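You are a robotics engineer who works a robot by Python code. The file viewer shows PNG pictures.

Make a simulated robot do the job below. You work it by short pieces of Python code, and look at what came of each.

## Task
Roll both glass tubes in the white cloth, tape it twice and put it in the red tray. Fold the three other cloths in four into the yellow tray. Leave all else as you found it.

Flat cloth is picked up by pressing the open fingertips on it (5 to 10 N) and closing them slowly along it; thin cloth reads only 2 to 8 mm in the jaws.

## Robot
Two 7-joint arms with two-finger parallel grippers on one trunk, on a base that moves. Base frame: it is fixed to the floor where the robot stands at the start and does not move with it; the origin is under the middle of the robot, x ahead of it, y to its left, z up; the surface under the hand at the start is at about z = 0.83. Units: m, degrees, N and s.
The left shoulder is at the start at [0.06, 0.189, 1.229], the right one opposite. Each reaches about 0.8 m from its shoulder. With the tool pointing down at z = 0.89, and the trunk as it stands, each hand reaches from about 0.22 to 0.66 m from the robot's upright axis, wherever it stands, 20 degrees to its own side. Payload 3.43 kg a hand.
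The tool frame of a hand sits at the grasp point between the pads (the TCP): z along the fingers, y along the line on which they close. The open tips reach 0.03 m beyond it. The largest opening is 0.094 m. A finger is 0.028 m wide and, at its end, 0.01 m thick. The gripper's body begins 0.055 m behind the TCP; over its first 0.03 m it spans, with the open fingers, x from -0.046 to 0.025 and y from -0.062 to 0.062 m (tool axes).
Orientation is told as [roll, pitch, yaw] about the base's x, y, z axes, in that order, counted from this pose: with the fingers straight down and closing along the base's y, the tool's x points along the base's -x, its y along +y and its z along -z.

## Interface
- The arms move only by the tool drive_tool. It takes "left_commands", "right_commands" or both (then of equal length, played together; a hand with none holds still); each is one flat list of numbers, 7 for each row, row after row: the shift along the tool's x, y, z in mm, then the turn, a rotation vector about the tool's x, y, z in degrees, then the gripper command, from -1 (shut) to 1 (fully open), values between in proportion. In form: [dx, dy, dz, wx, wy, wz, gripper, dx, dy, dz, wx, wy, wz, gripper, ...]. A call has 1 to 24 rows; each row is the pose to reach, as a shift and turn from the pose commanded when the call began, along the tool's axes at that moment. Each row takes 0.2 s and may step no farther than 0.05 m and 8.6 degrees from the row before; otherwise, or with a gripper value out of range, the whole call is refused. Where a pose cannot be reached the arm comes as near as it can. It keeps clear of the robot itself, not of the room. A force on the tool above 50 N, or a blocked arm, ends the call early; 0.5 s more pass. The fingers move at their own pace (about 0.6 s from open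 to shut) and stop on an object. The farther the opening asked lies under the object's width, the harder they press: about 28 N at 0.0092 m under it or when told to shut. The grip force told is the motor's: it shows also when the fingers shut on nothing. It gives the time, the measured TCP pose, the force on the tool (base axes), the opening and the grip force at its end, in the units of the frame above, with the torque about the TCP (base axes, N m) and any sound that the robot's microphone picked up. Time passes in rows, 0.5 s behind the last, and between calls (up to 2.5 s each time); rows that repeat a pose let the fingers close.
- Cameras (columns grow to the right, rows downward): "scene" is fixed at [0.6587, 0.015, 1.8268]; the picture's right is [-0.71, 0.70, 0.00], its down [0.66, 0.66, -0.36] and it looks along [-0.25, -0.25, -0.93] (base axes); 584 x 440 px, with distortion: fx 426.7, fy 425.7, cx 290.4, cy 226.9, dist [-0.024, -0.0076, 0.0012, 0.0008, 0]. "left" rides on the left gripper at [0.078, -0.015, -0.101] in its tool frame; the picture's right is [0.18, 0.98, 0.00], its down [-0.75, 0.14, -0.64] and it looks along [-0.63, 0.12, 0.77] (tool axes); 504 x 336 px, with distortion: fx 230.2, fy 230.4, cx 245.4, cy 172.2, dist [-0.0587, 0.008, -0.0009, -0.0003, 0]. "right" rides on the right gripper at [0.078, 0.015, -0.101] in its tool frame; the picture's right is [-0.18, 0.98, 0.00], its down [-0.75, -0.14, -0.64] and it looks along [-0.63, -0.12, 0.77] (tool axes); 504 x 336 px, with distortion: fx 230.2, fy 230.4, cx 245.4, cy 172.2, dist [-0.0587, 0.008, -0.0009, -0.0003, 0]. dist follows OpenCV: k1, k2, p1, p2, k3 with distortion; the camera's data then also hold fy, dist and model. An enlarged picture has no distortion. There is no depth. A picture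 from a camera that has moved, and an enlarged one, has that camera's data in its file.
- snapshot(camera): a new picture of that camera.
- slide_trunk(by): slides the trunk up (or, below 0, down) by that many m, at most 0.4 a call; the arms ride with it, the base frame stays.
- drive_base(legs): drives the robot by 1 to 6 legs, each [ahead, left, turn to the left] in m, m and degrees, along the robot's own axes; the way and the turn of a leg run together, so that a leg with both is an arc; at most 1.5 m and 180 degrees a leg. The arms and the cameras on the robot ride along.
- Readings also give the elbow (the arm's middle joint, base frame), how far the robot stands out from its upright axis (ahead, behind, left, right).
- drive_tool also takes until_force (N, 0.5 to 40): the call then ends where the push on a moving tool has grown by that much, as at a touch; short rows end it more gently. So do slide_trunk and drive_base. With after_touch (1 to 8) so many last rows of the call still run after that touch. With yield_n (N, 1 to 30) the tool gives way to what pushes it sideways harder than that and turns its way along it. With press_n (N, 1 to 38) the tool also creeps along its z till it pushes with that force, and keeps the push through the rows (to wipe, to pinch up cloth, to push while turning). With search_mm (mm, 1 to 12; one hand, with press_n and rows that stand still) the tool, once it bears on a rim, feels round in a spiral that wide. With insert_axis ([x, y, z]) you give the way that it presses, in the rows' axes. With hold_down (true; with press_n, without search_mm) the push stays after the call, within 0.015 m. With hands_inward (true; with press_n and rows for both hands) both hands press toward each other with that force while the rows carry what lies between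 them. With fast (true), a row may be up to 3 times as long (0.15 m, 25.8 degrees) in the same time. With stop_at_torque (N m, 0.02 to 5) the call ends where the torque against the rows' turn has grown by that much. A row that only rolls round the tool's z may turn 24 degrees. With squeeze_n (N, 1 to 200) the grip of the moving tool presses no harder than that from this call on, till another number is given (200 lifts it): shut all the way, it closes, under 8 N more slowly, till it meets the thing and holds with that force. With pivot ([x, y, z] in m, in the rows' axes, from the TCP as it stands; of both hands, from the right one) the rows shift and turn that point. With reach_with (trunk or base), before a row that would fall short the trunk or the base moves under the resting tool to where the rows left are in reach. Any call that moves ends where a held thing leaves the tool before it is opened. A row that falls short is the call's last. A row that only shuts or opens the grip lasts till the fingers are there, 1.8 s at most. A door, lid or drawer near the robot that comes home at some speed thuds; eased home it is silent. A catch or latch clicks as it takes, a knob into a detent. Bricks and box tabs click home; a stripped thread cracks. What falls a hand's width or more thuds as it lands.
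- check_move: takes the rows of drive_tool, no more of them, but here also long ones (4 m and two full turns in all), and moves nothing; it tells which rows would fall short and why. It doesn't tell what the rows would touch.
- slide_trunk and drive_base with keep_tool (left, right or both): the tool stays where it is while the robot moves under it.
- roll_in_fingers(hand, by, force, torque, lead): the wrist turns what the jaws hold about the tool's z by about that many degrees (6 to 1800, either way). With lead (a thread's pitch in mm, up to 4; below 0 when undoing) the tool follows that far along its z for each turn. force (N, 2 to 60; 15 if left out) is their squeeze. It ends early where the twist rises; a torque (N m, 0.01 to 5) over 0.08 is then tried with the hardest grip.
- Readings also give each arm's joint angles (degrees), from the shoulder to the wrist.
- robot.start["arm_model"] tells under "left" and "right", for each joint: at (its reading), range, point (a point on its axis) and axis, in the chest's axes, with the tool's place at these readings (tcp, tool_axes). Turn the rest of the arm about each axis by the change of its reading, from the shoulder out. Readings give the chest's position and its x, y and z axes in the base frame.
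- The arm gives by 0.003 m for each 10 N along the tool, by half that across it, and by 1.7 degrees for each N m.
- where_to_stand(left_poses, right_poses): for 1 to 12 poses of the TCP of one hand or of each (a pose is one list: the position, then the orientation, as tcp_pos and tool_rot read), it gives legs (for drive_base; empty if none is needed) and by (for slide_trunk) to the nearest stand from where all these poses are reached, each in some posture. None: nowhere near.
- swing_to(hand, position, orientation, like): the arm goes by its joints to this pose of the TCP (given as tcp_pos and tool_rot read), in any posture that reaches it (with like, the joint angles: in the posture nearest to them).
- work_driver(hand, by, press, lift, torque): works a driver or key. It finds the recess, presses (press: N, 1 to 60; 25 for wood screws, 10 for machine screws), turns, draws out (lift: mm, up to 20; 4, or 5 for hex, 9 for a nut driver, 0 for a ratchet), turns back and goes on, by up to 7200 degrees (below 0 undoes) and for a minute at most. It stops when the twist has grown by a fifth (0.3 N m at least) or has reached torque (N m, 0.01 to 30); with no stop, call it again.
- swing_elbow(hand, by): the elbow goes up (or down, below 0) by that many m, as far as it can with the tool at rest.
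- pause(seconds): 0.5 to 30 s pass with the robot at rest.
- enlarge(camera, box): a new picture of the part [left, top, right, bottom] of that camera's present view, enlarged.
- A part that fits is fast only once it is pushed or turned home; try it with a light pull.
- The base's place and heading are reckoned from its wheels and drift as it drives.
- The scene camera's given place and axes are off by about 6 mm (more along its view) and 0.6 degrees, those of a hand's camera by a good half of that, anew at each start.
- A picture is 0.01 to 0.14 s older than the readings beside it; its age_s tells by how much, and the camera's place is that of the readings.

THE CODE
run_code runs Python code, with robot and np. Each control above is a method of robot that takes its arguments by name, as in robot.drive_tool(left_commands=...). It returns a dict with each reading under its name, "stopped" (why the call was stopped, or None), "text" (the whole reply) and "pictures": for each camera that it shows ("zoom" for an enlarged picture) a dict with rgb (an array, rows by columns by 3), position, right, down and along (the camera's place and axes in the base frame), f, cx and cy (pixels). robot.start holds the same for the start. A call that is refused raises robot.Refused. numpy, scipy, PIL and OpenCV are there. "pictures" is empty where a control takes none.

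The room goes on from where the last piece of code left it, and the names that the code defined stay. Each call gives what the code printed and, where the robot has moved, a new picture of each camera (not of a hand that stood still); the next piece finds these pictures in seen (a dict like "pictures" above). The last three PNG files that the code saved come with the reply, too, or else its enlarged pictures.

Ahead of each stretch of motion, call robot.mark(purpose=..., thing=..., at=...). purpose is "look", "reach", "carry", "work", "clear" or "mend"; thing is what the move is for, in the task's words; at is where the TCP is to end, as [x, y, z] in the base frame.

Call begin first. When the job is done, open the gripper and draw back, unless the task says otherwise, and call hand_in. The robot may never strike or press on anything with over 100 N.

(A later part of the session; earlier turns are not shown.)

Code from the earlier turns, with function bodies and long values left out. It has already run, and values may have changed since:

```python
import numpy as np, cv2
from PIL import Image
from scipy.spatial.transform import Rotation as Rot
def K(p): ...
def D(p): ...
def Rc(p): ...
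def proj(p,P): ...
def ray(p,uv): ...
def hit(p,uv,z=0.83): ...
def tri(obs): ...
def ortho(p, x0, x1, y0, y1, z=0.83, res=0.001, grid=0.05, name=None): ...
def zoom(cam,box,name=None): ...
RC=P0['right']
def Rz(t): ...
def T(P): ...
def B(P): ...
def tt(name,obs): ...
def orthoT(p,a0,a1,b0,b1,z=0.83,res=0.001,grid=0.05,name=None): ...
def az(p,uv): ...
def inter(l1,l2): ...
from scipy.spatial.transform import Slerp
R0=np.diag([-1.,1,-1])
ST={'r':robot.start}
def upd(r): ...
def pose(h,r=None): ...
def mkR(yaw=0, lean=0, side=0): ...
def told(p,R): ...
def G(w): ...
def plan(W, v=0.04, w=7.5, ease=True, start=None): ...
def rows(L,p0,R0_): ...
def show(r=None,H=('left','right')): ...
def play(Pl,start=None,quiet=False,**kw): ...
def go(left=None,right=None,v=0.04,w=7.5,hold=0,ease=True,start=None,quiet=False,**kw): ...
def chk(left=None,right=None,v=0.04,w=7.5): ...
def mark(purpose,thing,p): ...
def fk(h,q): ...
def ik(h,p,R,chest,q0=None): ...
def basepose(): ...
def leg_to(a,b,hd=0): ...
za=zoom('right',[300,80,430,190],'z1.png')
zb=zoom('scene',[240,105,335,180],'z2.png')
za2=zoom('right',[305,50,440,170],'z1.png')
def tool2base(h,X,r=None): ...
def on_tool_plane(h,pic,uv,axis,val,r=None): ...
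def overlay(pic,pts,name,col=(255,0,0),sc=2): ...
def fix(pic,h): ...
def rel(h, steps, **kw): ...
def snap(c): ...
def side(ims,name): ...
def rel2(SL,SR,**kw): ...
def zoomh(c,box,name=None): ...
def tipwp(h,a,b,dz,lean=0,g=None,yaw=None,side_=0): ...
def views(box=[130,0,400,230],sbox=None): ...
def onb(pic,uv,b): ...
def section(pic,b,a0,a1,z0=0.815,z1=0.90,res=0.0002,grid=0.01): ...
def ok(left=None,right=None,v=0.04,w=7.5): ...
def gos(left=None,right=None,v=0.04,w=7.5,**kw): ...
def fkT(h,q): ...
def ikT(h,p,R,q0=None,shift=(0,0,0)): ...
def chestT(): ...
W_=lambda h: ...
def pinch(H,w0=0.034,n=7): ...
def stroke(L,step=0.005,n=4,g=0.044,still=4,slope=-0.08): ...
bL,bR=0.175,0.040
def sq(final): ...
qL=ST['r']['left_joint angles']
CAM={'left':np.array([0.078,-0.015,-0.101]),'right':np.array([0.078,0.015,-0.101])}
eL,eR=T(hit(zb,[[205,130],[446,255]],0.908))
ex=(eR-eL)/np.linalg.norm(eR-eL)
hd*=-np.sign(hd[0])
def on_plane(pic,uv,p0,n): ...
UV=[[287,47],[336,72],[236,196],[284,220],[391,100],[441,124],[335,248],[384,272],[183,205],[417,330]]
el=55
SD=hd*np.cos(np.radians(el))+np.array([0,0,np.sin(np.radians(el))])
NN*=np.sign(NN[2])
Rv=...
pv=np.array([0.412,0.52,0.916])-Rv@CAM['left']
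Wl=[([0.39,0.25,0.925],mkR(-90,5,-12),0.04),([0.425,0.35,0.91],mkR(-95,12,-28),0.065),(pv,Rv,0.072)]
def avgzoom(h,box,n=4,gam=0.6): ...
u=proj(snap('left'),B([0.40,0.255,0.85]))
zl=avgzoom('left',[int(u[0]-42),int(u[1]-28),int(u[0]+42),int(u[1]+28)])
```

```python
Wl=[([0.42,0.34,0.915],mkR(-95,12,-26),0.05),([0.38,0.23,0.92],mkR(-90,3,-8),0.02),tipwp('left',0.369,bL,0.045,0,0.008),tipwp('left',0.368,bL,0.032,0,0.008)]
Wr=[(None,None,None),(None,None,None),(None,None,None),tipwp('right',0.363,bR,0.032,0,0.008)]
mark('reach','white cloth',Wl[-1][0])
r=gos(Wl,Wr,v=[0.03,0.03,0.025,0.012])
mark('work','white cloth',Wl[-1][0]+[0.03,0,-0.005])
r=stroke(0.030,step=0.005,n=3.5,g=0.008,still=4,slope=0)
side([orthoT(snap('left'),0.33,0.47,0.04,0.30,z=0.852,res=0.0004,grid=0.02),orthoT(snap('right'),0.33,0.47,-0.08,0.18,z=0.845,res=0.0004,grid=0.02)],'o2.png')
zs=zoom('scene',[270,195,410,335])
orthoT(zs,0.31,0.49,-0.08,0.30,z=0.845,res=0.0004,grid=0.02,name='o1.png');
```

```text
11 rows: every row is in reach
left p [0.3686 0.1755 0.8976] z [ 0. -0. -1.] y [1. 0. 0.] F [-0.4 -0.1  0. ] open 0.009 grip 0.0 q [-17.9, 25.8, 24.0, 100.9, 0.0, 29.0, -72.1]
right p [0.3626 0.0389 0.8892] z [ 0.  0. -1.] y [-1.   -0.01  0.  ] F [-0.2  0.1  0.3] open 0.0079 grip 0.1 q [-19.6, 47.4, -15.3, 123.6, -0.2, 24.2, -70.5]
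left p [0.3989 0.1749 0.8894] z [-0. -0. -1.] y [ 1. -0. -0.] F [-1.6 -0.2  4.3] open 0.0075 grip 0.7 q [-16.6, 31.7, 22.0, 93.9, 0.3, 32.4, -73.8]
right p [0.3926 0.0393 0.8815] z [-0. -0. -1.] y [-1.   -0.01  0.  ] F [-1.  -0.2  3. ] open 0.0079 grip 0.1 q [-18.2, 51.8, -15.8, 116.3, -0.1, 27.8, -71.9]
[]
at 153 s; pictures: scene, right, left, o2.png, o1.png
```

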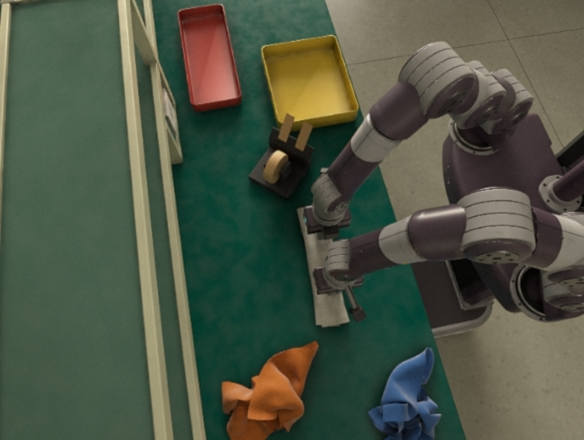

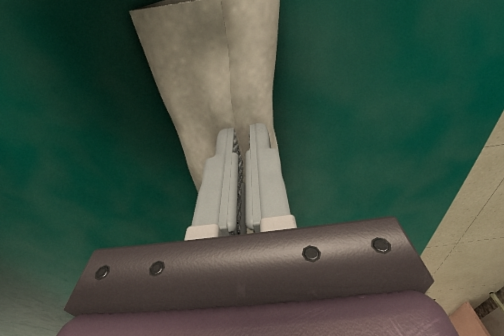

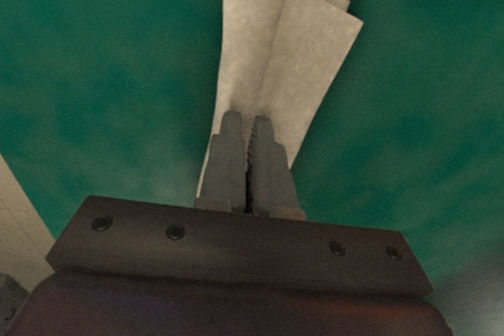

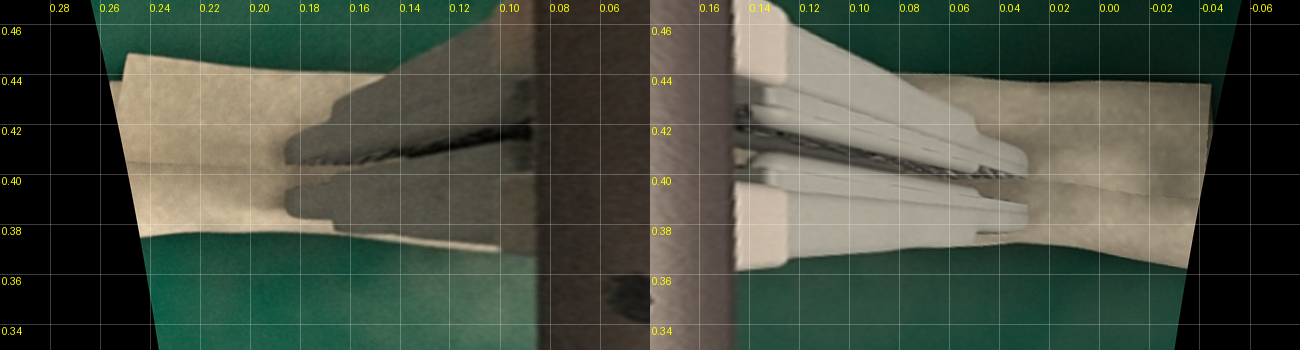

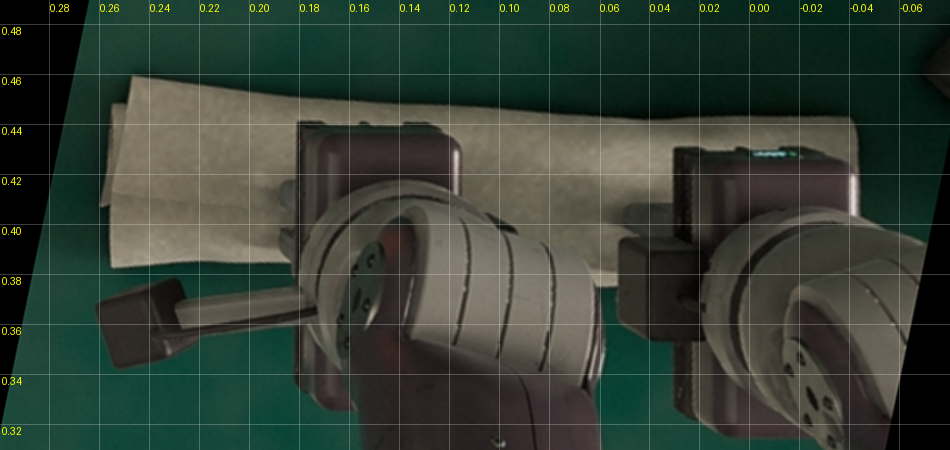

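```python
Rt=np.column_stack([np.cross(NN,-SD),NN,-SD]); print(Rt.round(2),np.linalg.det(Rt))
off=np.array([-0.004,0,-0.002])
end2=eR+ex*-0.0345+SD*0.051+off; end1=eR+ex*-0.085+SD*0.051+off
pre=end2+SD*0.055
pr,Rr=pose('right')
sl=Slerp([0,1],Rot.from_matrix([Rr,Rt]))
Wr=[(pr+[0,-0.003,0.03],None,None),([0.37,-0.06,1.0],sl(0.35).as_matrix(),0.02),([0.335,-0.20,1.035],sl(0.8).as_matrix(),0.03),(pre,Rt,0.03)]
print(ikT('right',pre,Rt,[40,30,-15,135,50,40,-40]))
mark('reach','tape',pre)
r=gos(right=Wr,v=[0.02,0.04,0.04,0.025])
RC8=snap('right'); zr=zoomh('right',[150,20,350,200],'z1.png'); zs=zoom('scene',[240,95,350,185],'z2.png')
```

```text
[[-0.73  0.56  0.39]
 [ 0.68  0.6   0.42]
 [ 0.    0.57 -0.82]] 1.0000000000000004
(array([ 42.,  36., -16., 127.,  53.,  46., -42.]), 0.0)
21 rows: every row is in reach
right p [ 0.3531 -0.2365  0.9908] z [ 0.39  0.42 -0.82] y [0.56 0.6  0.58] F [-0.5 -0.1  0.3] open 0.0299 grip 0.2 q [42.0, 33.8, -11.9, 126.2, 53.8, 45.7, -42.4]
at 158 s; pictures: scene, right, z1.png, z2.png
```

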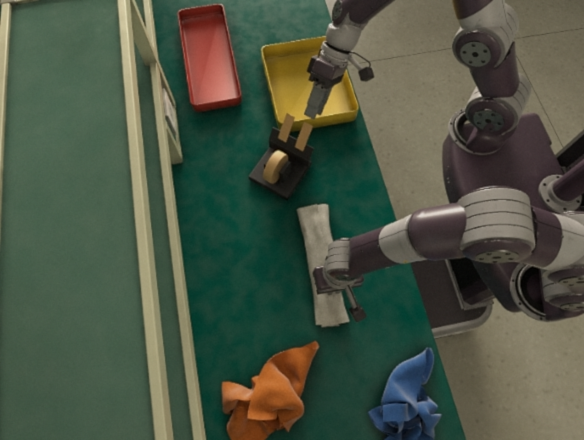

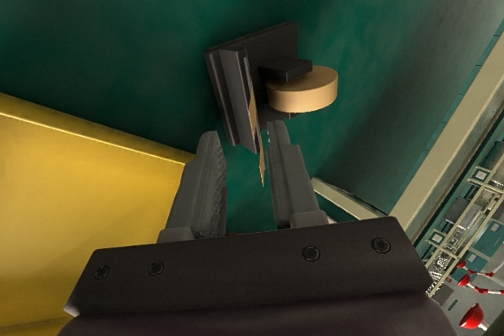

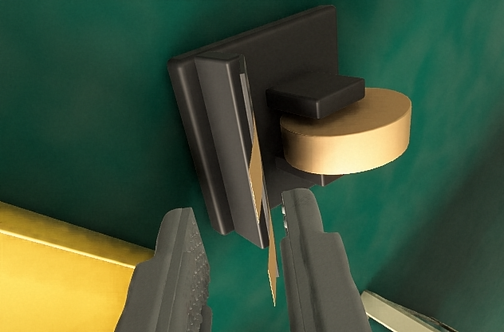

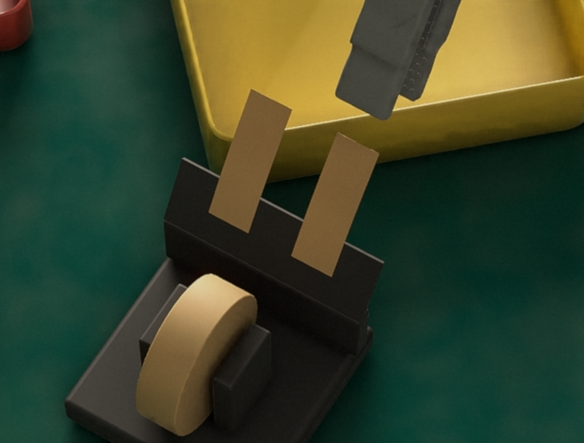

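```python
zr=zoomh('right',[205,60,305,195])
pts=[B(e+ex*s*0.012-SD*l) for e in (end2,end1) for s in(-1,1) for l in (0,0.051)]
overlay(zr,pts,'z1.png',sc=3)
p,R=pose('right')
overlay(zs,list(tool2base('right',[[x,s*0.0165,0.03] for x in(-0.013,0.013) for s in (-1,1)]))+pts,'z2.png')
```

```text
at 158 s; pictures: z1.png, z2.png
```

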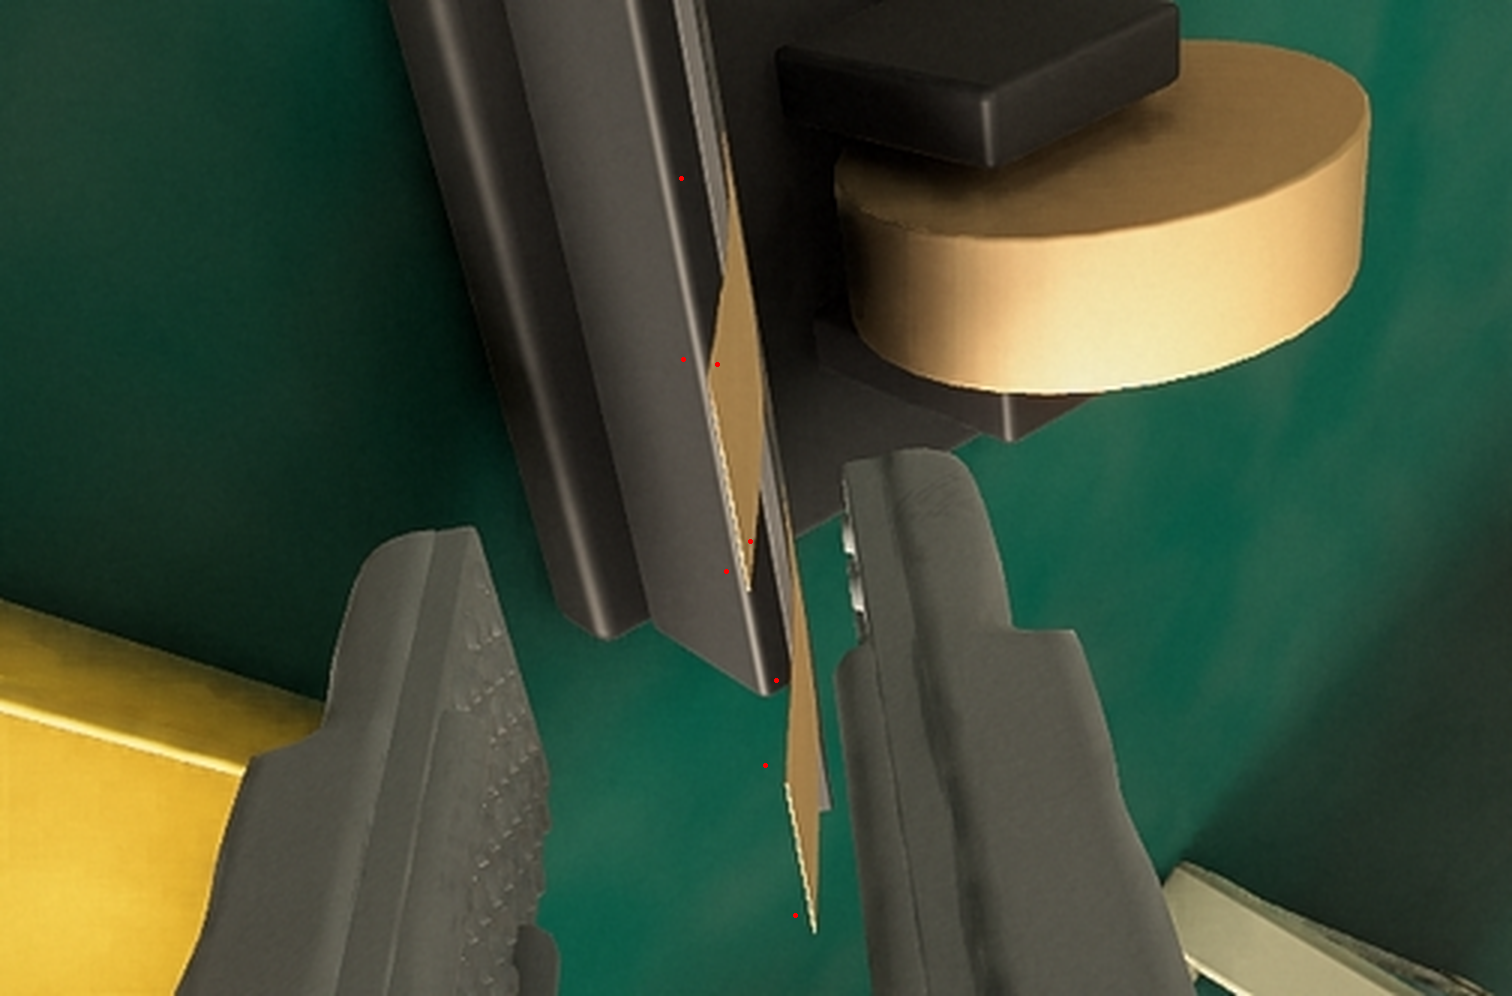

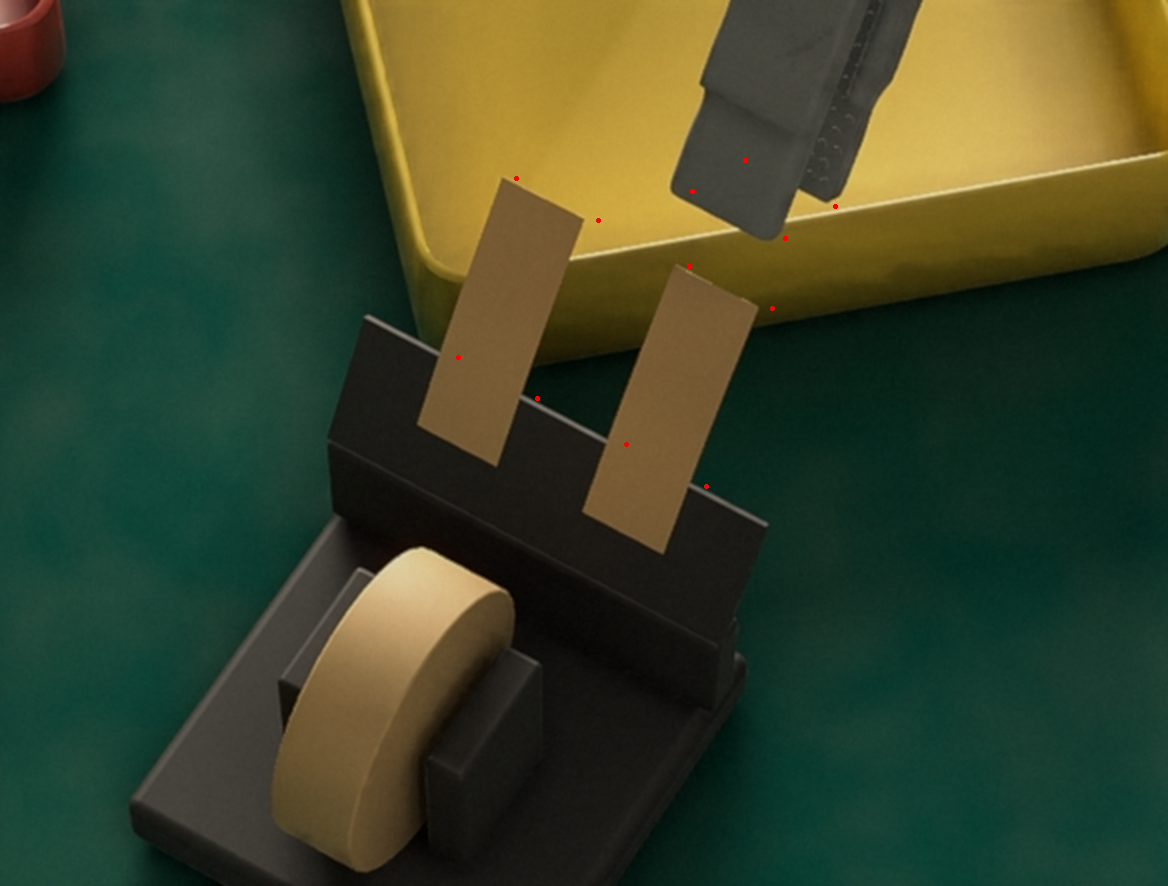

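```python
off=off+NN*0.0025
end2=eR+ex*-0.0345+SD*0.051+off; end1=eR+ex*-0.085+SD*0.051+off
g2=end2+SD*0.016
mark('reach','tape',g2)
r=gos(right=[(g2+SD*0.012,Rt,0.02),(g2,Rt,0.016)],v=0.012)
r=rel('right',[([0,0,0],0.0),([0,0,0],0.0)],squeeze_n=200)
zr=zoomh('right',[170,20,330,195],'z1.png')
mark('carry','tape',g2+NN*0.05+SD*0.02)
r=gos(right=[(g2-SD*0.002+NN*0.012,None,None),(g2-SD*0.006+NN*0.026,None,None),(g2-SD*0.006+NN*0.040,None,None),(g2+SD*0.025+NN*0.05,None,None)],v=0.008)
zr=zoomh('right',[170,20,330,195],'z2.png'); zs=zoom('scene',[240,95,350,185],'z3.png')
```

```text
5 rows: every row is in reach
right p [ 0.3708 -0.2178  0.9626] z [ 0.39  0.42 -0.82] y [0.56 0.6  0.57] F [-0.4 -0.   0.3] open 0.0169 grip 0.0 q [37.7, 37.1, -9.9, 125.5, 59.9, 41.3, -45.9]
right p [ 0.3705 -0.218   0.9627] z [ 0.39  0.42 -0.82] y [0.56 0.6  0.58] F [-0.4 -0.3  0.5] open 0.0015 grip 27.5 q [37.8, 37.0, -9.8, 125.7, 60.7, 41.2, -46.9]
11 rows: every row is in reach
right p [ 0.3882 -0.1984  1.0115] z [ 0.4   0.42 -0.82] y [0.56 0.6  0.58] F [-0.3  0.1  0.4] open 0.0015 grip 27.6 q [33.6, 31.5, -12.2, 124.5, 54.6, 44.2, -33.8]
at 163 s; pictures: scene, right, z1.png, z2.png, z3.png
```

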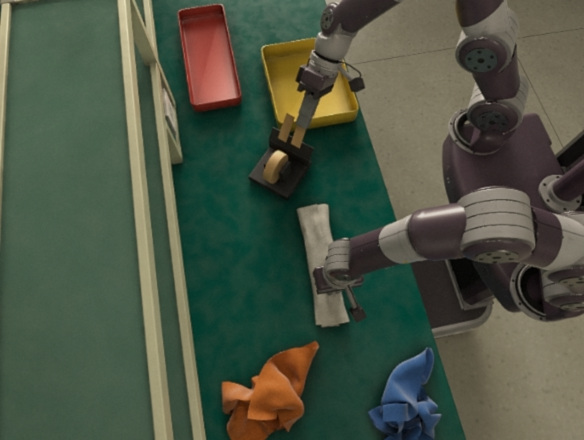

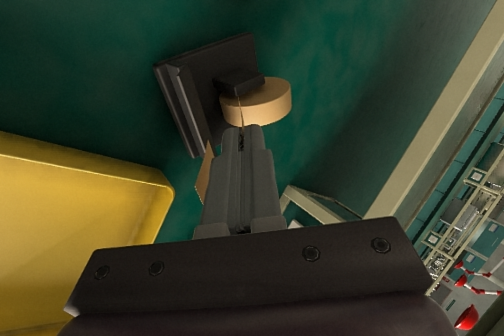

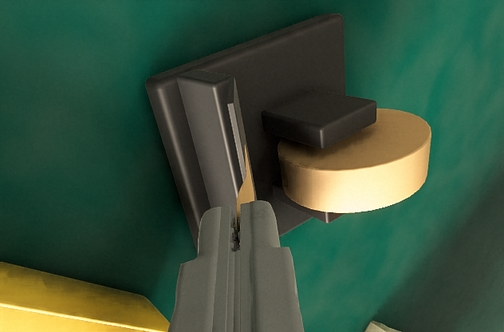

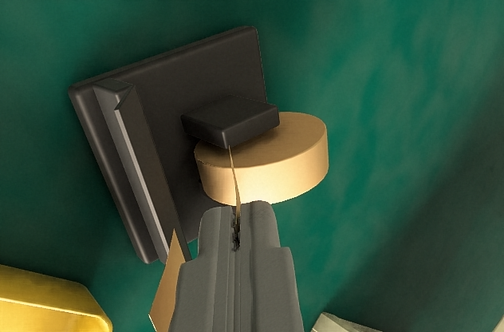

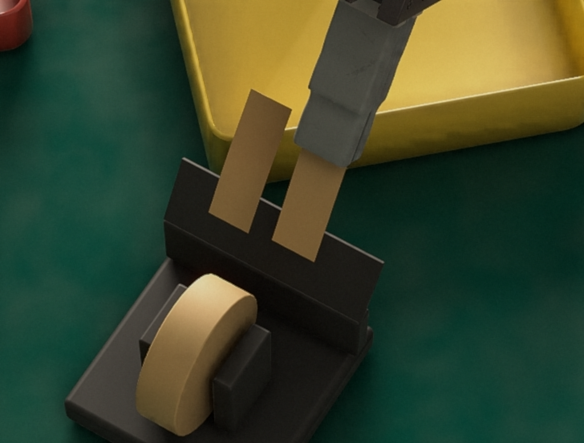

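```python
qn=np.array(ST['r']['right_joint angles'])
def tipP(a,b,z,R): return np.array([a,b,z])-R[:,2]*0.03
for back in (0,0.06):
  for ln in (50,58):
    Rp=mkR(-90,ln)
    for b in (0.035,0.175):
        for nm,pp in (('pre',tipP(0.37,b,0.95,Rp)),('lay',tipP(0.37,b,0.865,Rp))):
            q,e=ikT('right',pp,Rp,[-30,30,30,110,40,-40,85],shift=(-back,0,0)); print(back,ln,b,nm,q,e)
    for b in (0.035,0.175): print('  left',ikT('left',tipP(0.42,b,0.86,mkR(-90,-8)),mkR(-90,-8),qL,shift=(-back,0,0)))
Rp=mkR(-90,55); q1,e=ikT('right',tipP(0.37,0.03,0.97,Rp),Rp,[-30,30,30,110,40,-40,85],shift=(-0.06,0,0))
for t in np.linspace(0,1,7):
    p,R,pts=fkT('right',qn+(q1-qn)*t); print((p+R[:,2]*0.088-[0.06,0,0]).round(3),R[:,2].round(2),(p+R@CAM['right']-[0.06,0,0]).round(3))
print(robot.where_to_stand(right_poses=[told(tipP(0.37,b,0.865,Rp),Rp) for b in (0.035,0.175)],left_poses=[told(tipP(0.42,b,0.86,mkR(-90,-8)),mkR(-90,-8)) for b in (0.035,0.175)])['text'])
```

```text
0 50 0.035 pre [-34.   8.  30. 134.  38. -44.  84.] 0.0
0 50 0.035 lay [-34.  23.  41. 123.  31. -56.  95.] 0.0
0 50 0.175 pre [-55.  23.  19. 118.  73. -41.  65.] 0.0
0 50 0.175 lay [-55.  34.  28. 110.  62. -46.  81.] 0.0
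  left (array([-30.,  63., -12.,  83.,   5.,  53., -63.]), 3.7)
  left (array([-15.,  42.,  15.,  83.,   3.,  48., -77.]), 0.0)
0 58 0.035 pre [-37.  10.  36. 133.  37. -58.  90.] 0.0
0 58 0.035 lay [-37.  26.  47. 121.  33. -69.  99.] 0.0
0 58 0.175 pre [-58.  24.  25. 117.  67. -51.  74.] 0.0
0 58 0.175 lay [-58.  37.  32. 108.  60. -56.  86.] 0.0
  left (array([-30.,  63., -12.,  83.,   5.,  53., -63.]), 3.7)
  left (array([-15.,  42.,  15.,  83.,   3.,  48., -77.]), 0.0)
0.06 50 0.035 pre [-27.  14.  28. 124.  35. -38.  79.] 0.0
0.06 50 0.035 lay [-27.  27.  36. 116.  27. -49.  89.] 0.0
0.06 50 0.175 pre [-47.  28.  17. 110.  70. -37.  59.] 0.0
0.06 50 0.175 lay [-47.  39.  24. 103.  58. -41.  74.] 0.0
  left (array([-27.,  67., -12.,  72.,   4.,  53., -65.]), 22.4)
  left (array([-13.,  63., -12.,  82.,   2.,  53., -78.]), 6.6)
0.06 58 0.035 pre [-29.  15.  33. 124.  32. -51.  85.] 0.0
0.06 58 0.035 lay [-29.  30.  41. 114.  28. -62.  93.] 0.0
0.06 58 0.175 pre [-50.  28.  23. 110.  62. -47.  70.] 0.0
0.06 58 0.175 lay [-50.  40.  28. 101.  55. -52.  81.] 0.0
  left (array([-27.,  67., -12.,  72.,   4.,  53., -65.]), 22.4)
  left (array([-13.,  63., -12.,  82.,   2.,  53., -78.]), 6.6)
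[ 0.361 -0.161  0.941] [ 0.4   0.42 -0.82] [ 0.238 -0.178  1.104]
[ 0.363 -0.144  0.904] [ 0.34  0.27 -0.9 ] [ 0.263 -0.125  1.082]
[ 0.37  -0.129  0.883] [ 0.35  0.12 -0.93] [ 0.281 -0.075  1.059]
[ 0.383 -0.109  0.877] [ 0.42 -0.02 -0.91] [ 0.294 -0.028  1.042]
[ 0.401 -0.079  0.885] [ 0.54 -0.09 -0.84] [0.299 0.018 1.035]
[ 0.416 -0.032  0.906] [ 0.69 -0.09 -0.72] [0.294 0.064 1.041]
[0.419 0.031 0.938] [ 0.82  0.   -0.57] [0.273 0.109 1.059]
legs: [[0.0, -0.075, 0.0]]
by: 0.0
at 163 s; pictures: scene
```

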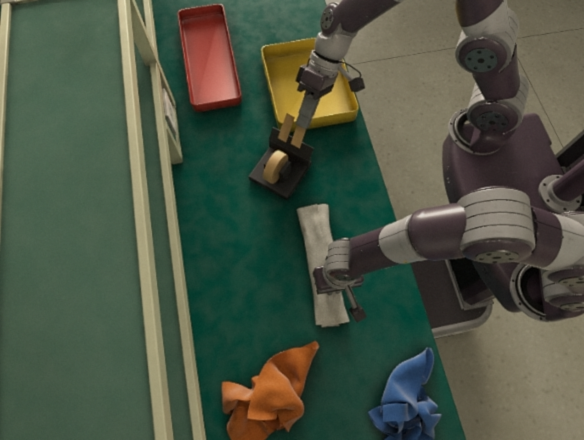

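```python
for ln in (45,50,55):
    Rp=mkR(-90,ln)
    for b in (0.04,0.17):
        print(ln,b,robot.where_to_stand(right_poses=[told(tipP(a,b,z,Rp),Rp) for a,z in ((0.39,0.95),(0.37,0.865))])['text'].replace('\n',' '))
for ln,sd in ((0,0),(-8,0),(-8,-10),(-12,-15)):
    R=mkR(-90,ln,sd); print(ln,sd,robot.where_to_stand(left_poses=[told(tipP(0.42,0.04,0.86,R),R)])['text'].replace('\n',' '),ikT('left',tipP(0.42,0.04,0.86,R),R,qL))
```

```text
45 0.04 legs: [] by: 0.0
45 0.17 legs: [] by: 0.1
50 0.04 legs: [] by: 0.0
50 0.17 legs: [] by: 0.0
55 0.04 legs: [] by: 0.0
55 0.17 legs: [] by: 0.0
0 0 legs: [] by: 0.0 (array([-31.,  46.,  13.,  77.,  -0.,  44., -59.]), 0.0)
-8 0 legs: [[0.075, 0.0, 0.0]] by: 0.0 (array([-30.,  62., -12.,  83.,   5.,  53., -64.]), 2.9)
-8 -10 legs: [[0.0, -0.075, 0.0]] by: 0.0 (array([-25.,  49.,  12.,  74.,  16.,  49., -77.]), 0.0)
-12 -15 legs: [[0.075, 0.0, 0.0]] by: 0.0 (array([-23.,  54.,   4.,  76.,  23.,  53., -84.]), 0.0)
at 163 s; pictures: scene
```

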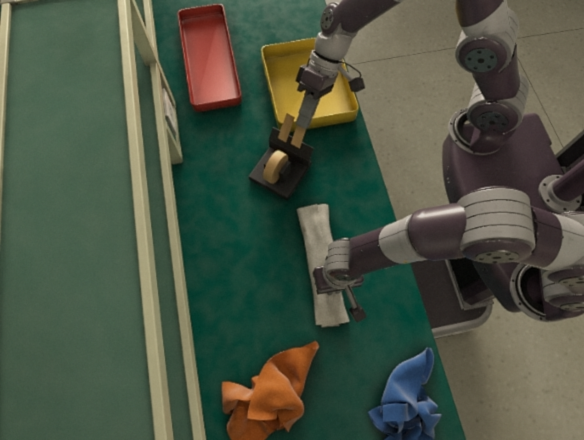

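```python
Rp=mkR(-90,55); bT=0.040
pre=tipP(0.375,bT,0.945,Rp)
mark('carry','tape',pre)
r=gos(right=[([0.375,-0.175,1.045],None,None),([0.35,-0.09,1.065],mkR(-55,22,15),None)],v=0.035)
qn=np.array(r['right_joint angles']); q1,e=ikT('right',pre,Rp,[-35,10,35,130,37,-52,88]); print(q1,e)
for t in np.linspace(0,1,6):
    p,R,pts=fkT('right',qn+(q1-qn)*t); print((p+R[:,2]*0.088).round(3),(p+R@CAM['right']).round(3))
```

```text
5 rows: every row is in reach
right p [ 0.3503 -0.0896  1.0648] z [ 0.37  0.24 -0.9 ] y [0.76 0.48 0.44] F [-0.2 -0.   0.4] open 0.0015 grip 28.1 q [11.2, 10.7, -13.2, 138.7, 38.1, 30.1, 15.3]
[-36.  10.  35. 131.  38. -52.  87.] 0.0
[ 0.381 -0.068  0.986] [ 0.281 -0.04   1.163]
[ 0.402 -0.056  0.952] [ 0.304 -0.003  1.125]
[ 0.417 -0.04   0.927] [0.316 0.032 1.09 ]
[ 0.427 -0.019  0.911] [0.317 0.065 1.062]
[0.431 0.007 0.907] [0.305 0.094 1.043]
[0.426 0.041 0.914] [0.279 0.119 1.034]
at 165 s; pictures: scene, right
```

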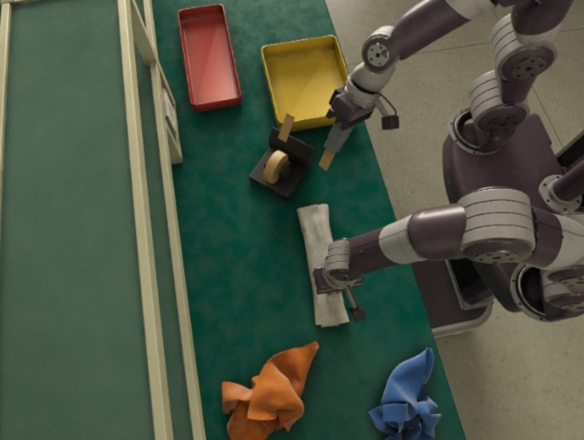

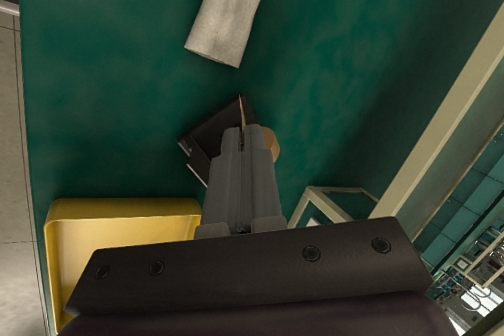

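```python
def swing(h,p,R,like):
    tp=told(p,R); r=upd(robot.swing_to(hand=h,position=tp[:3],orientation=tp[3:],like=[float(x) for x in like])); show(r,[h]); return r
pre=tipP(0.375,bT,0.955,Rp)
r=swing('right',pre,Rp,q1)
zs=zoom('scene',[270,180,410,320],'z2.png'); zr=zoomh('right',[130,0,400,240],'z1.png')
```

```text
Traceback (most recent call last):
  File "code74", line 5, in <module>
    r=swing('right',pre,Rp,q1)
  File "code74", line 3, in swing
    tp=told(p,R); r=upd(robot.swing_to(hand=h,position=tp[:3],orientation=tp[3:],like=[float(x) for x in like])); show(r,[h]); return r
                        ~~~~~~~~~~~~~~^^^^^^^^^^^^^^^^^^^^^^^^^^^^^^^^^^^^^^^^^^^^^^^^^^^^^^^^^^^^^^^^^^^^^^^^^
Refused: it found no way there; nothing moved
at 165 s; pictures: scene
```

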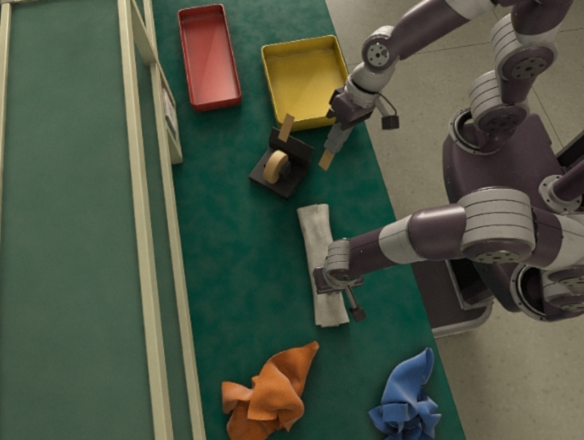

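```python
done=False
for a,b,z,ln in ((0.39,0.0,0.98,55),(0.40,-0.03,1.0,55),(0.41,-0.05,1.02,55),(0.42,-0.07,1.04,60)):
    Rq=mkR(-90,ln); pp=tipP(a,b,z,Rq); q1,e=ikT('right',pp,Rq,[-20,10,35,125,25,-45,85]); print(q1,e)
    try:
        r=swing('right',pp,Rq,q1); done=True; break
    except robot.Refused as ex_: print('refused',ex_)
```

```text
[-25.   1.  33. 134.  29. -45.  84.] 0.0
refused it found no way there; nothing moved
[-16.  -2.  31. 136.  20. -40.  83.] 0.0
refused it found no way there; nothing moved
[-10.  -5.  29. 135.  15. -34.  84.] 0.0
refused it found no way there; nothing moved
[ -5.  -6.  29. 136.   6. -38.  87.] 0.0
refused it found no way there; nothing moved
at 165 s; pictures: scene
```

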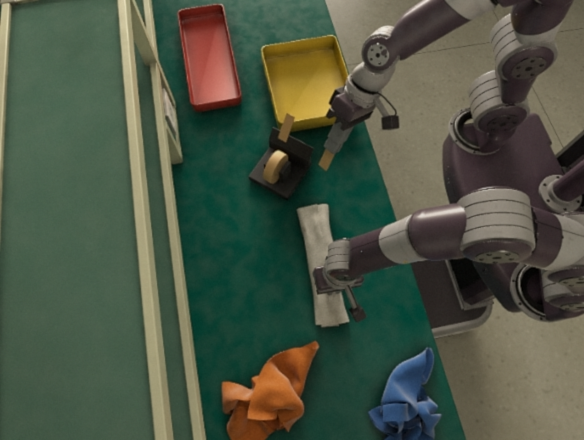

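```python
bs=-0.088
Wr=[([0.36,bs,1.045],mkR(-90,15),None),([0.375,bs,1.025],mkR(-90,35),None),([0.38,bs,1.0],mkR(-90,55),None),(tipP(0.378,bT,0.945,Rp),Rp,None)]
c=chk(right=Wr); print(c.keys())
print(robot.check_move(right_commands=rows([(tipP(0.378,bT,0.945,Rp),Rp,0)],*pose('right')))['text'])
```

```text
15 rows: every row is in reach
dict_keys(['stopped', 'text', 'every row is in reach', 'pictures'])
right hand would fall short: row 1 (row 1: joint 2, 5 at its end (1 is at the shoulder); short by 0.08 m and 21.0 degrees; another posture of the arm reaches the last pose; with reach_with the robot looks for a place from which the rows are in reach)
at 165 s; pictures: scene
```

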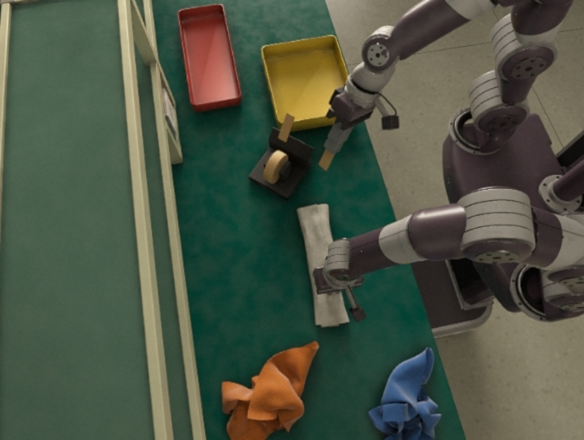

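```python
r=go(right=Wr)
zs=zoom('scene',[270,180,410,320],'z2.png'); zr=zoomh('right',[130,0,400,240],'z1.png')
```

```text
right p [0.3539 0.0393 0.9619] z [ 0.82 -0.   -0.58] y [ 0.58 -0.    0.82] F [-0.2 -0.1  0.2] open 0.0015 grip 27.9 q [-35.7, 22.3, 17.2, 141.8, 35.5, -56.0, 90.9]
at 169 s; pictures: scene, right, z2.png, z1.png
```

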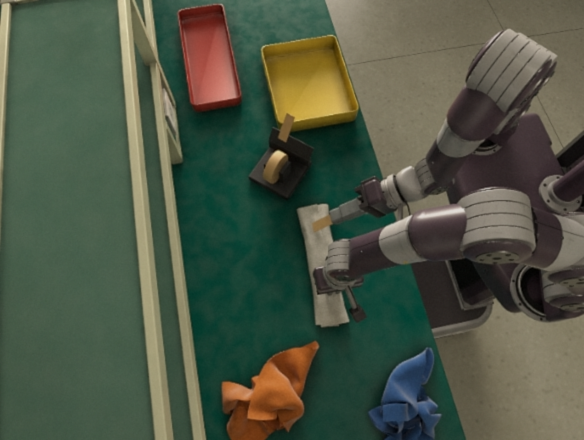

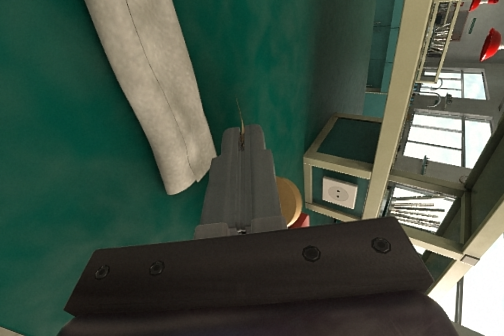

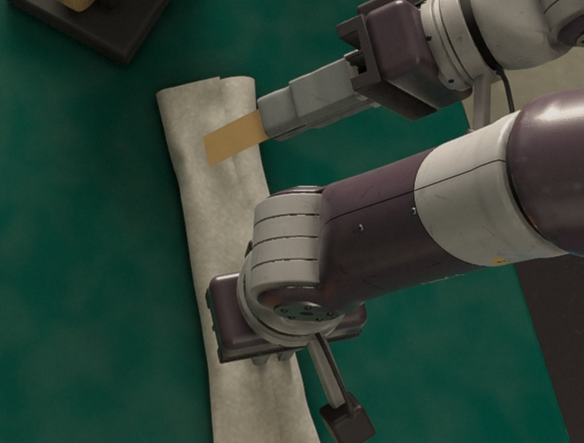

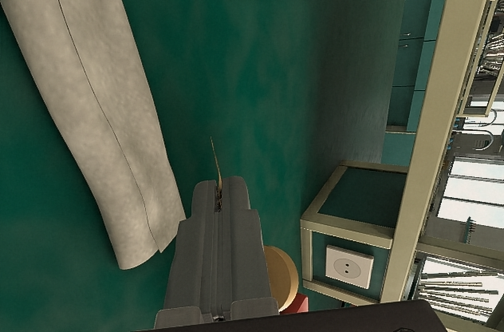

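```python
RC9=snap('right')
side([orthoT(RC9,0.34,0.48,-0.08,0.14,z=0.851,res=0.0004,grid=0.02),orthoT(zs,0.34,0.48,-0.08,0.14,z=0.851,res=0.0004,grid=0.02)],'o1.png')
print('tip in tool',on_tool_plane('right',zr,[[211,138]],0,0.012))
tt('hem corner',[(zs,(219,77)),(zr,(160,252))]); tt('strip tip',[(zs,(210,167)),(zr,(211,138))])
print(T(hit(zs,[219,77],0.851)),T(hit(zr,[160,252],0.851)))
```

```text
tip in tool [[ 0.012  -0.0047  0.0784]]
hem corner [ 0.3906 -0.043   0.8497] [array([ 0.6, -1.8]), array([-0.3, -1.6])]
strip tip [0.4224 0.0491 0.9064] [array([-0.1, -2.4]), array([-1. , -2.7])]
[ 0.3916 -0.0411  0.851 ] [ 0.3894 -0.0435  0.851 ]
at 169 s; pictures: o1.png
```

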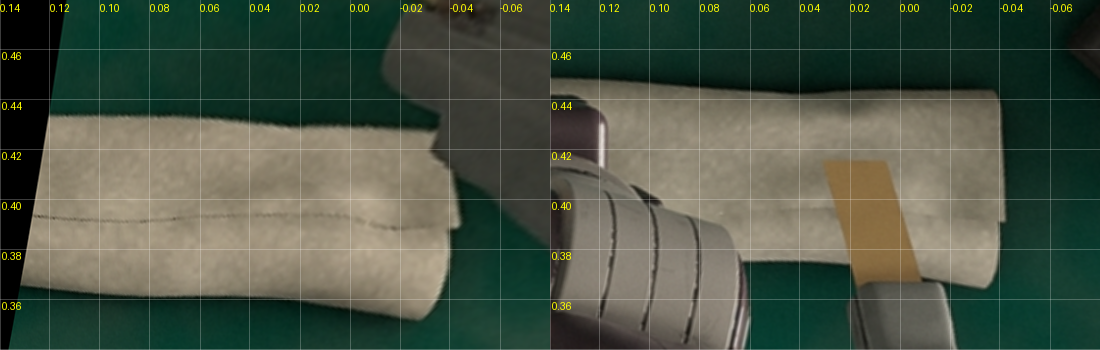

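```python
pl=pose('left')[0]
Wr=[(tipP(0.388,bT,0.915,Rp),Rp,None),(tipP(0.3915,bT,0.887,Rp),Rp,None),(tipP(0.386,bT,0.873,Rp),Rp,None),(tipP(0.381,bT,0.863,Rp),Rp,None)]
Wl=[(pl+[0.006,0,0.022],None,0.0),tipwp('left',0.425,0.13,0.06,-3,0.0),tipwp('left',0.425,0.07,0.06,-4,0.0),tipwp('left',0.420,bT,0.048,-4,0.0)]
mark('work','tape',Wr[-1][0])
r=gos(Wl,Wr,v=[0.02,0.02,0.02,0.012])
zs=zoom('scene',[270,180,410,320],'z2.png'); views([130,40,400,240]);
```

```text
12 rows: left hand would fall short: row 11 (row 11: the arm would meet the other arm; short by 0.004 m and 0.0 degrees; another posture of the arm reaches the last pose; with reach_with the robot looks for a place from which the rows are in reach)
Traceback (most recent call last):
  File "code79", line 6, in <module>
    r=gos(Wl,Wr,v=[0.02,0.02,0.02,0.012])
  File "code30", line 5, in gos
    if not ok(left,right,v,w): raise RuntimeError('not in reach, nothing moved')
                               ^^^^^^^^^^^^^^^^^^^^^^^^^^^^^^^^^^^^^^^^^^^^^^^^^
RuntimeError: not in reach, nothing moved
at 169 s; pictures: scene
```

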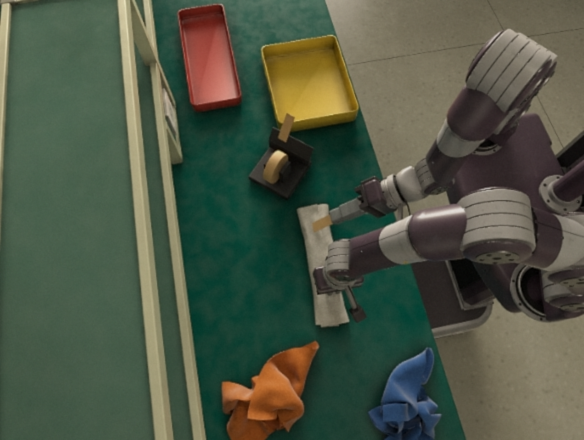

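```python
for w_ in (0.04,0.055):
    aL=0.416+w_/2+0.005
    Wl=[(pl+[0.008,0,0.022],None,0.02),tipwp('left',aL,0.13,0.06,0,w_),tipwp('left',aL+0.005,0.07,0.06,0,w_),tipwp('left',aL+0.003,bT,0.048,0,w_)]
    chk(Wl+[tipwp('left',aL-0.006,bT,0.015,0,w_)],Wr+[(None,None,None)],v=0.02)
```

```text
12 rows: every row is in reach
13 rows: left hand would fall short: row 11, 12, 13 (row 11: the arm would meet the other arm; short by 0.005 m and 0.0 degrees; another posture of the arm reaches the last pose; with reach_with the robot looks for a place from which the rows are in reach)
at 169 s; pictures: scene
```

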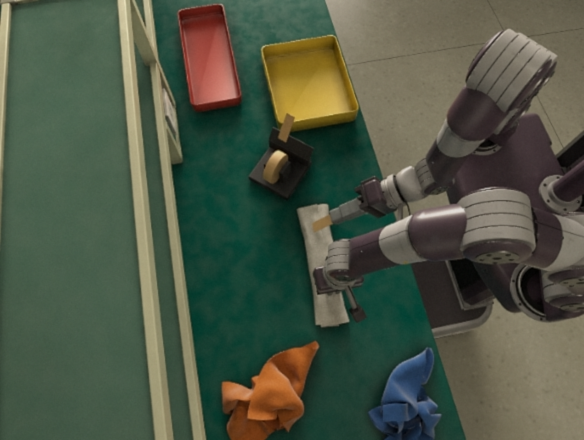

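```python
w_=0.04; aL=0.416+w_/2+0.005
Wl=[(pl+[0.008,0,0.022],None,0.02),tipwp('left',aL,0.13,0.06,0,w_),tipwp('left',aL+0.005,0.07,0.06,0,w_),tipwp('left',aL+0.003,bT,0.045,0,w_)]
r=gos(Wl,Wr,v=0.02)
zs=zoom('scene',[270,180,410,320],'z2.png'); _,zl,zr=views([130,40,400,240])
```

```text
11 rows: left hand would fall short: row 11 (row 11: the arm would meet the other arm; short by 0.007 m and 0.0 degrees; another posture of the arm reaches the last pose; with reach_with the robot looks for a place from which the rows are in reach)
Traceback (most recent call last):
  File "code81", line 4, in <module>
    r=gos(Wl,Wr,v=0.02)
  File "code30", line 5, in gos
    if not ok(left,right,v,w): raise RuntimeError('not in reach, nothing moved')
                               ^^^^^^^^^^^^^^^^^^^^^^^^^^^^^^^^^^^^^^^^^^^^^^^^^
RuntimeError: not in reach, nothing moved
at 169 s; pictures: scene
```

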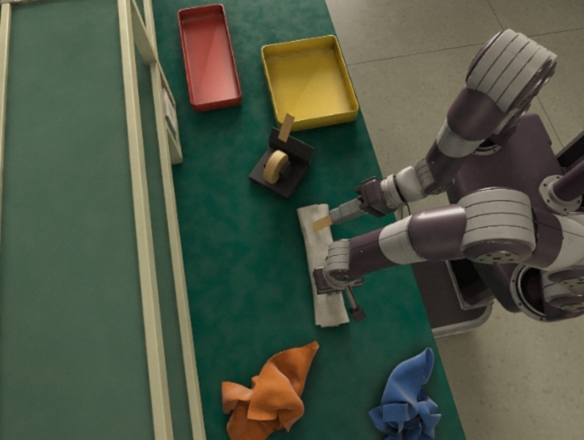

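```python
Wl=[(pl+[0.008,0,0.022],None,0.015),tipwp('left',0.42,0.16,0.055,0,0.025),tipwp('left',0.43,0.145,0.055,0,0.03),tipwp('left',0.435,0.13,0.052,0,0.03)]
r=gos(Wl,Wr,v=[0.02,0.02,0.012,0.012])
print(r['left_elbow'],r['right_elbow'])
zs=zoom('scene',[270,180,410,320],'z2.png'); _,zl,zr=views([130,40,400,240])
for w_,ln,sd,yw in ((0.0,0,0,-90),(0.02,0,0,-90),(0.04,0,0,-90),(0.0,-4,-15,-90),(0.02,-4,-15,-90),(0.0,0,0,-135),(0.0,-6,-12,-135)):
    aL=0.412+(w_/2+0.005 if w_ else 0.004); print(w_,ln,sd,yw,end=' ')
    chk([tipwp('left',aL+0.004,bT+0.01,0.045,ln,w_,yw,sd),tipwp('left',aL,bT,0.014,ln,w_,yw,sd)],v=0.015)
```

```text
7 rows: every row is in reach
left p [0.4343 0.1305 0.9151] z [ 0. -0. -1.] y [ 1. -0.  0.] F [-0.2 -0.  -0.1] open 0.0295 grip 0.0 q [-20.8, 37.8, 14.1, 85.6, -0.1, 42.1, -69.2]
right p [0.3563 0.04   0.881 ] z [ 0.82 -0.   -0.58] y [ 0.57 -0.    0.82] F [-0.3 -0.2  0.6] open 0.0015 grip 27.2 q [-35.6, 35.7, 27.7, 130.5, 31.5, -66.7, 99.0]
[0.3101, 0.043, 1.297] [0.2099, -0.0662, 1.2699]
0.0 0 0 -90 9 rows: left hand would fall short: row 6, 7, 8, 9 (row 6: the arm would meet the other arm; short by 0.008 m and 0.0 degrees; no clear posture reaches the last pose from here; it does with the base -0.071 m ahead and -0.071 to the left; it does with the tool turned by [-13.0, 8.0, 0.0] degrees about the base axes; with reach_with the robot looks for a place from which the rows are in reach)
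0.02 0 0 -90 9 rows: left hand would fall short: row 7, 8, 9 (row 7: the arm would meet the other arm; short by 0.016 m and 0.0 degrees; the last pose is in reach with the trunk moved by 0.05 m; with reach_with the robot looks for a place from which the rows are in reach)
0.04 0 0 -90 9 rows: left hand would fall short: row 7, 8, 9 (row 7: the arm would meet the other arm; short by 0.009 m and 0.0 degrees; the last pose is in reach with the trunk moved by 0.05 m; with reach_with the robot looks for a place from which the rows are in reach)
0.0 -4 -15 -90 9 rows: every row is in reach
0.02 -4 -15 -90 9 rows: every row is in reach
0.0 0 0 -135 10 rows: left hand would fall short: row 7, 8, 9, 10 (row 7: the arm would meet the other arm; short by 0.009 m and 8.0 degrees; no clear posture reaches the last pose from here; it does with the base -0.071 m ahead and -0.071 to the left; it does with the tool turned by [-13.0, 8.0, 0.0] degrees about the base axes; with reach_with the robot looks for a place from which the rows are in reach)
0.0 -6 -12 -135 10 rows: every row is in reach
at 171 s; pictures: scene, right, left, z2.png, z1.png
```

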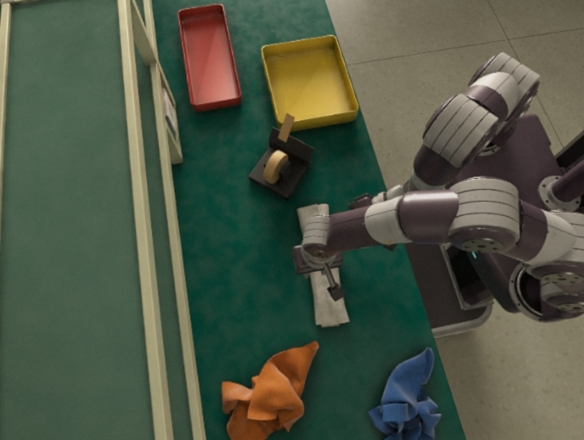

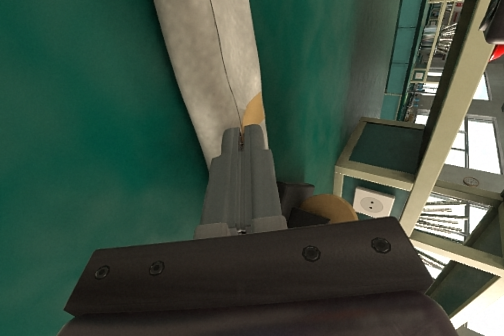

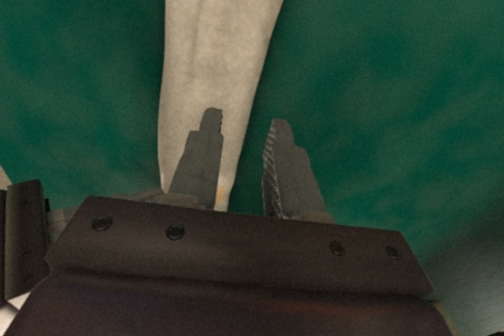

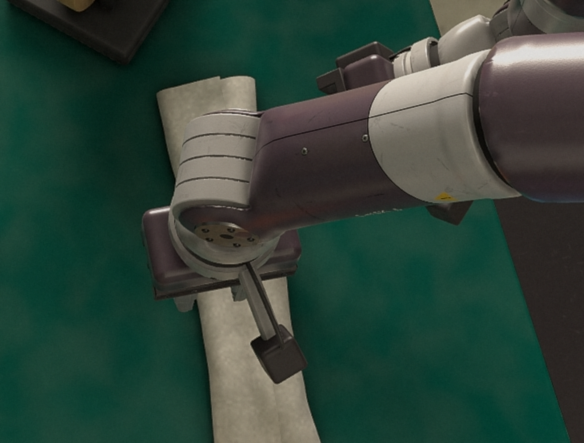

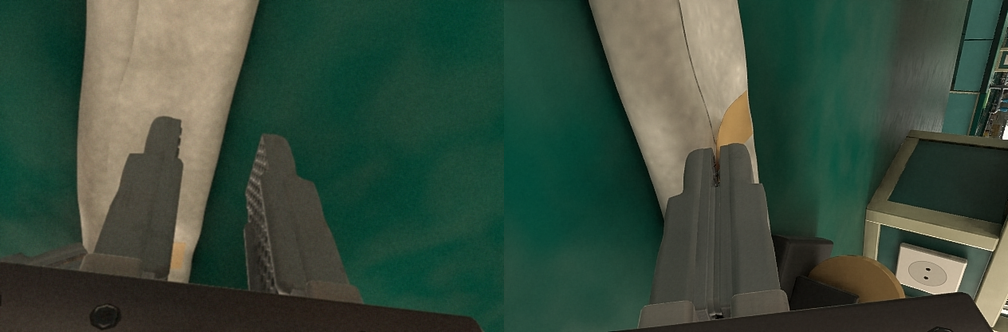

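```python
for sd in (-7,-10,-13,-15):
    Wl=[tipwp('left',0.424,bT+0.02,0.047,-4,0.0,-90,sd),tipwp('left',0.418,bT-0.008,0.032,-4,0.0,-90,sd)]
    if ok(Wl+[tipwp('left',0.417,bT-0.008,0.012,-4,0.0,-90,sd)],v=0.015): break
print(sd)
mark('work','tape',Wl[-1][0])
r=gos(Wl,v=0.018)
r=rel('left',[([0,0,0],0)]*9,press_n=6)
zs=zoom('scene',[270,180,410,320],'z2.png'); _,zl,zr=views([150,60,350,220])
```

```text
10 rows: every row is in reach
-7
7 rows: every row is in reach
left p [0.4205 0.0356 0.8961] z [-0.07 -0.12 -0.99] y [ 1.   -0.01 -0.07] F [-0.1  0.  -0.3] open 0.0 grip 22.2 q [-28.6, 45.7, 12.3, 76.8, 11.0, 45.8, -69.2]
left p [0.4196 0.0336 0.8804] z [-0.07 -0.12 -0.99] y [ 1.   -0.01 -0.07] F [ 0.4 -0.3  2.2] open 0.0 grip 21.7 q [-28.9, 47.3, 13.1, 76.2, 11.3, 44.0, -69.5]
at 175 s; pictures: scene, left, z2.png, z1.png
```

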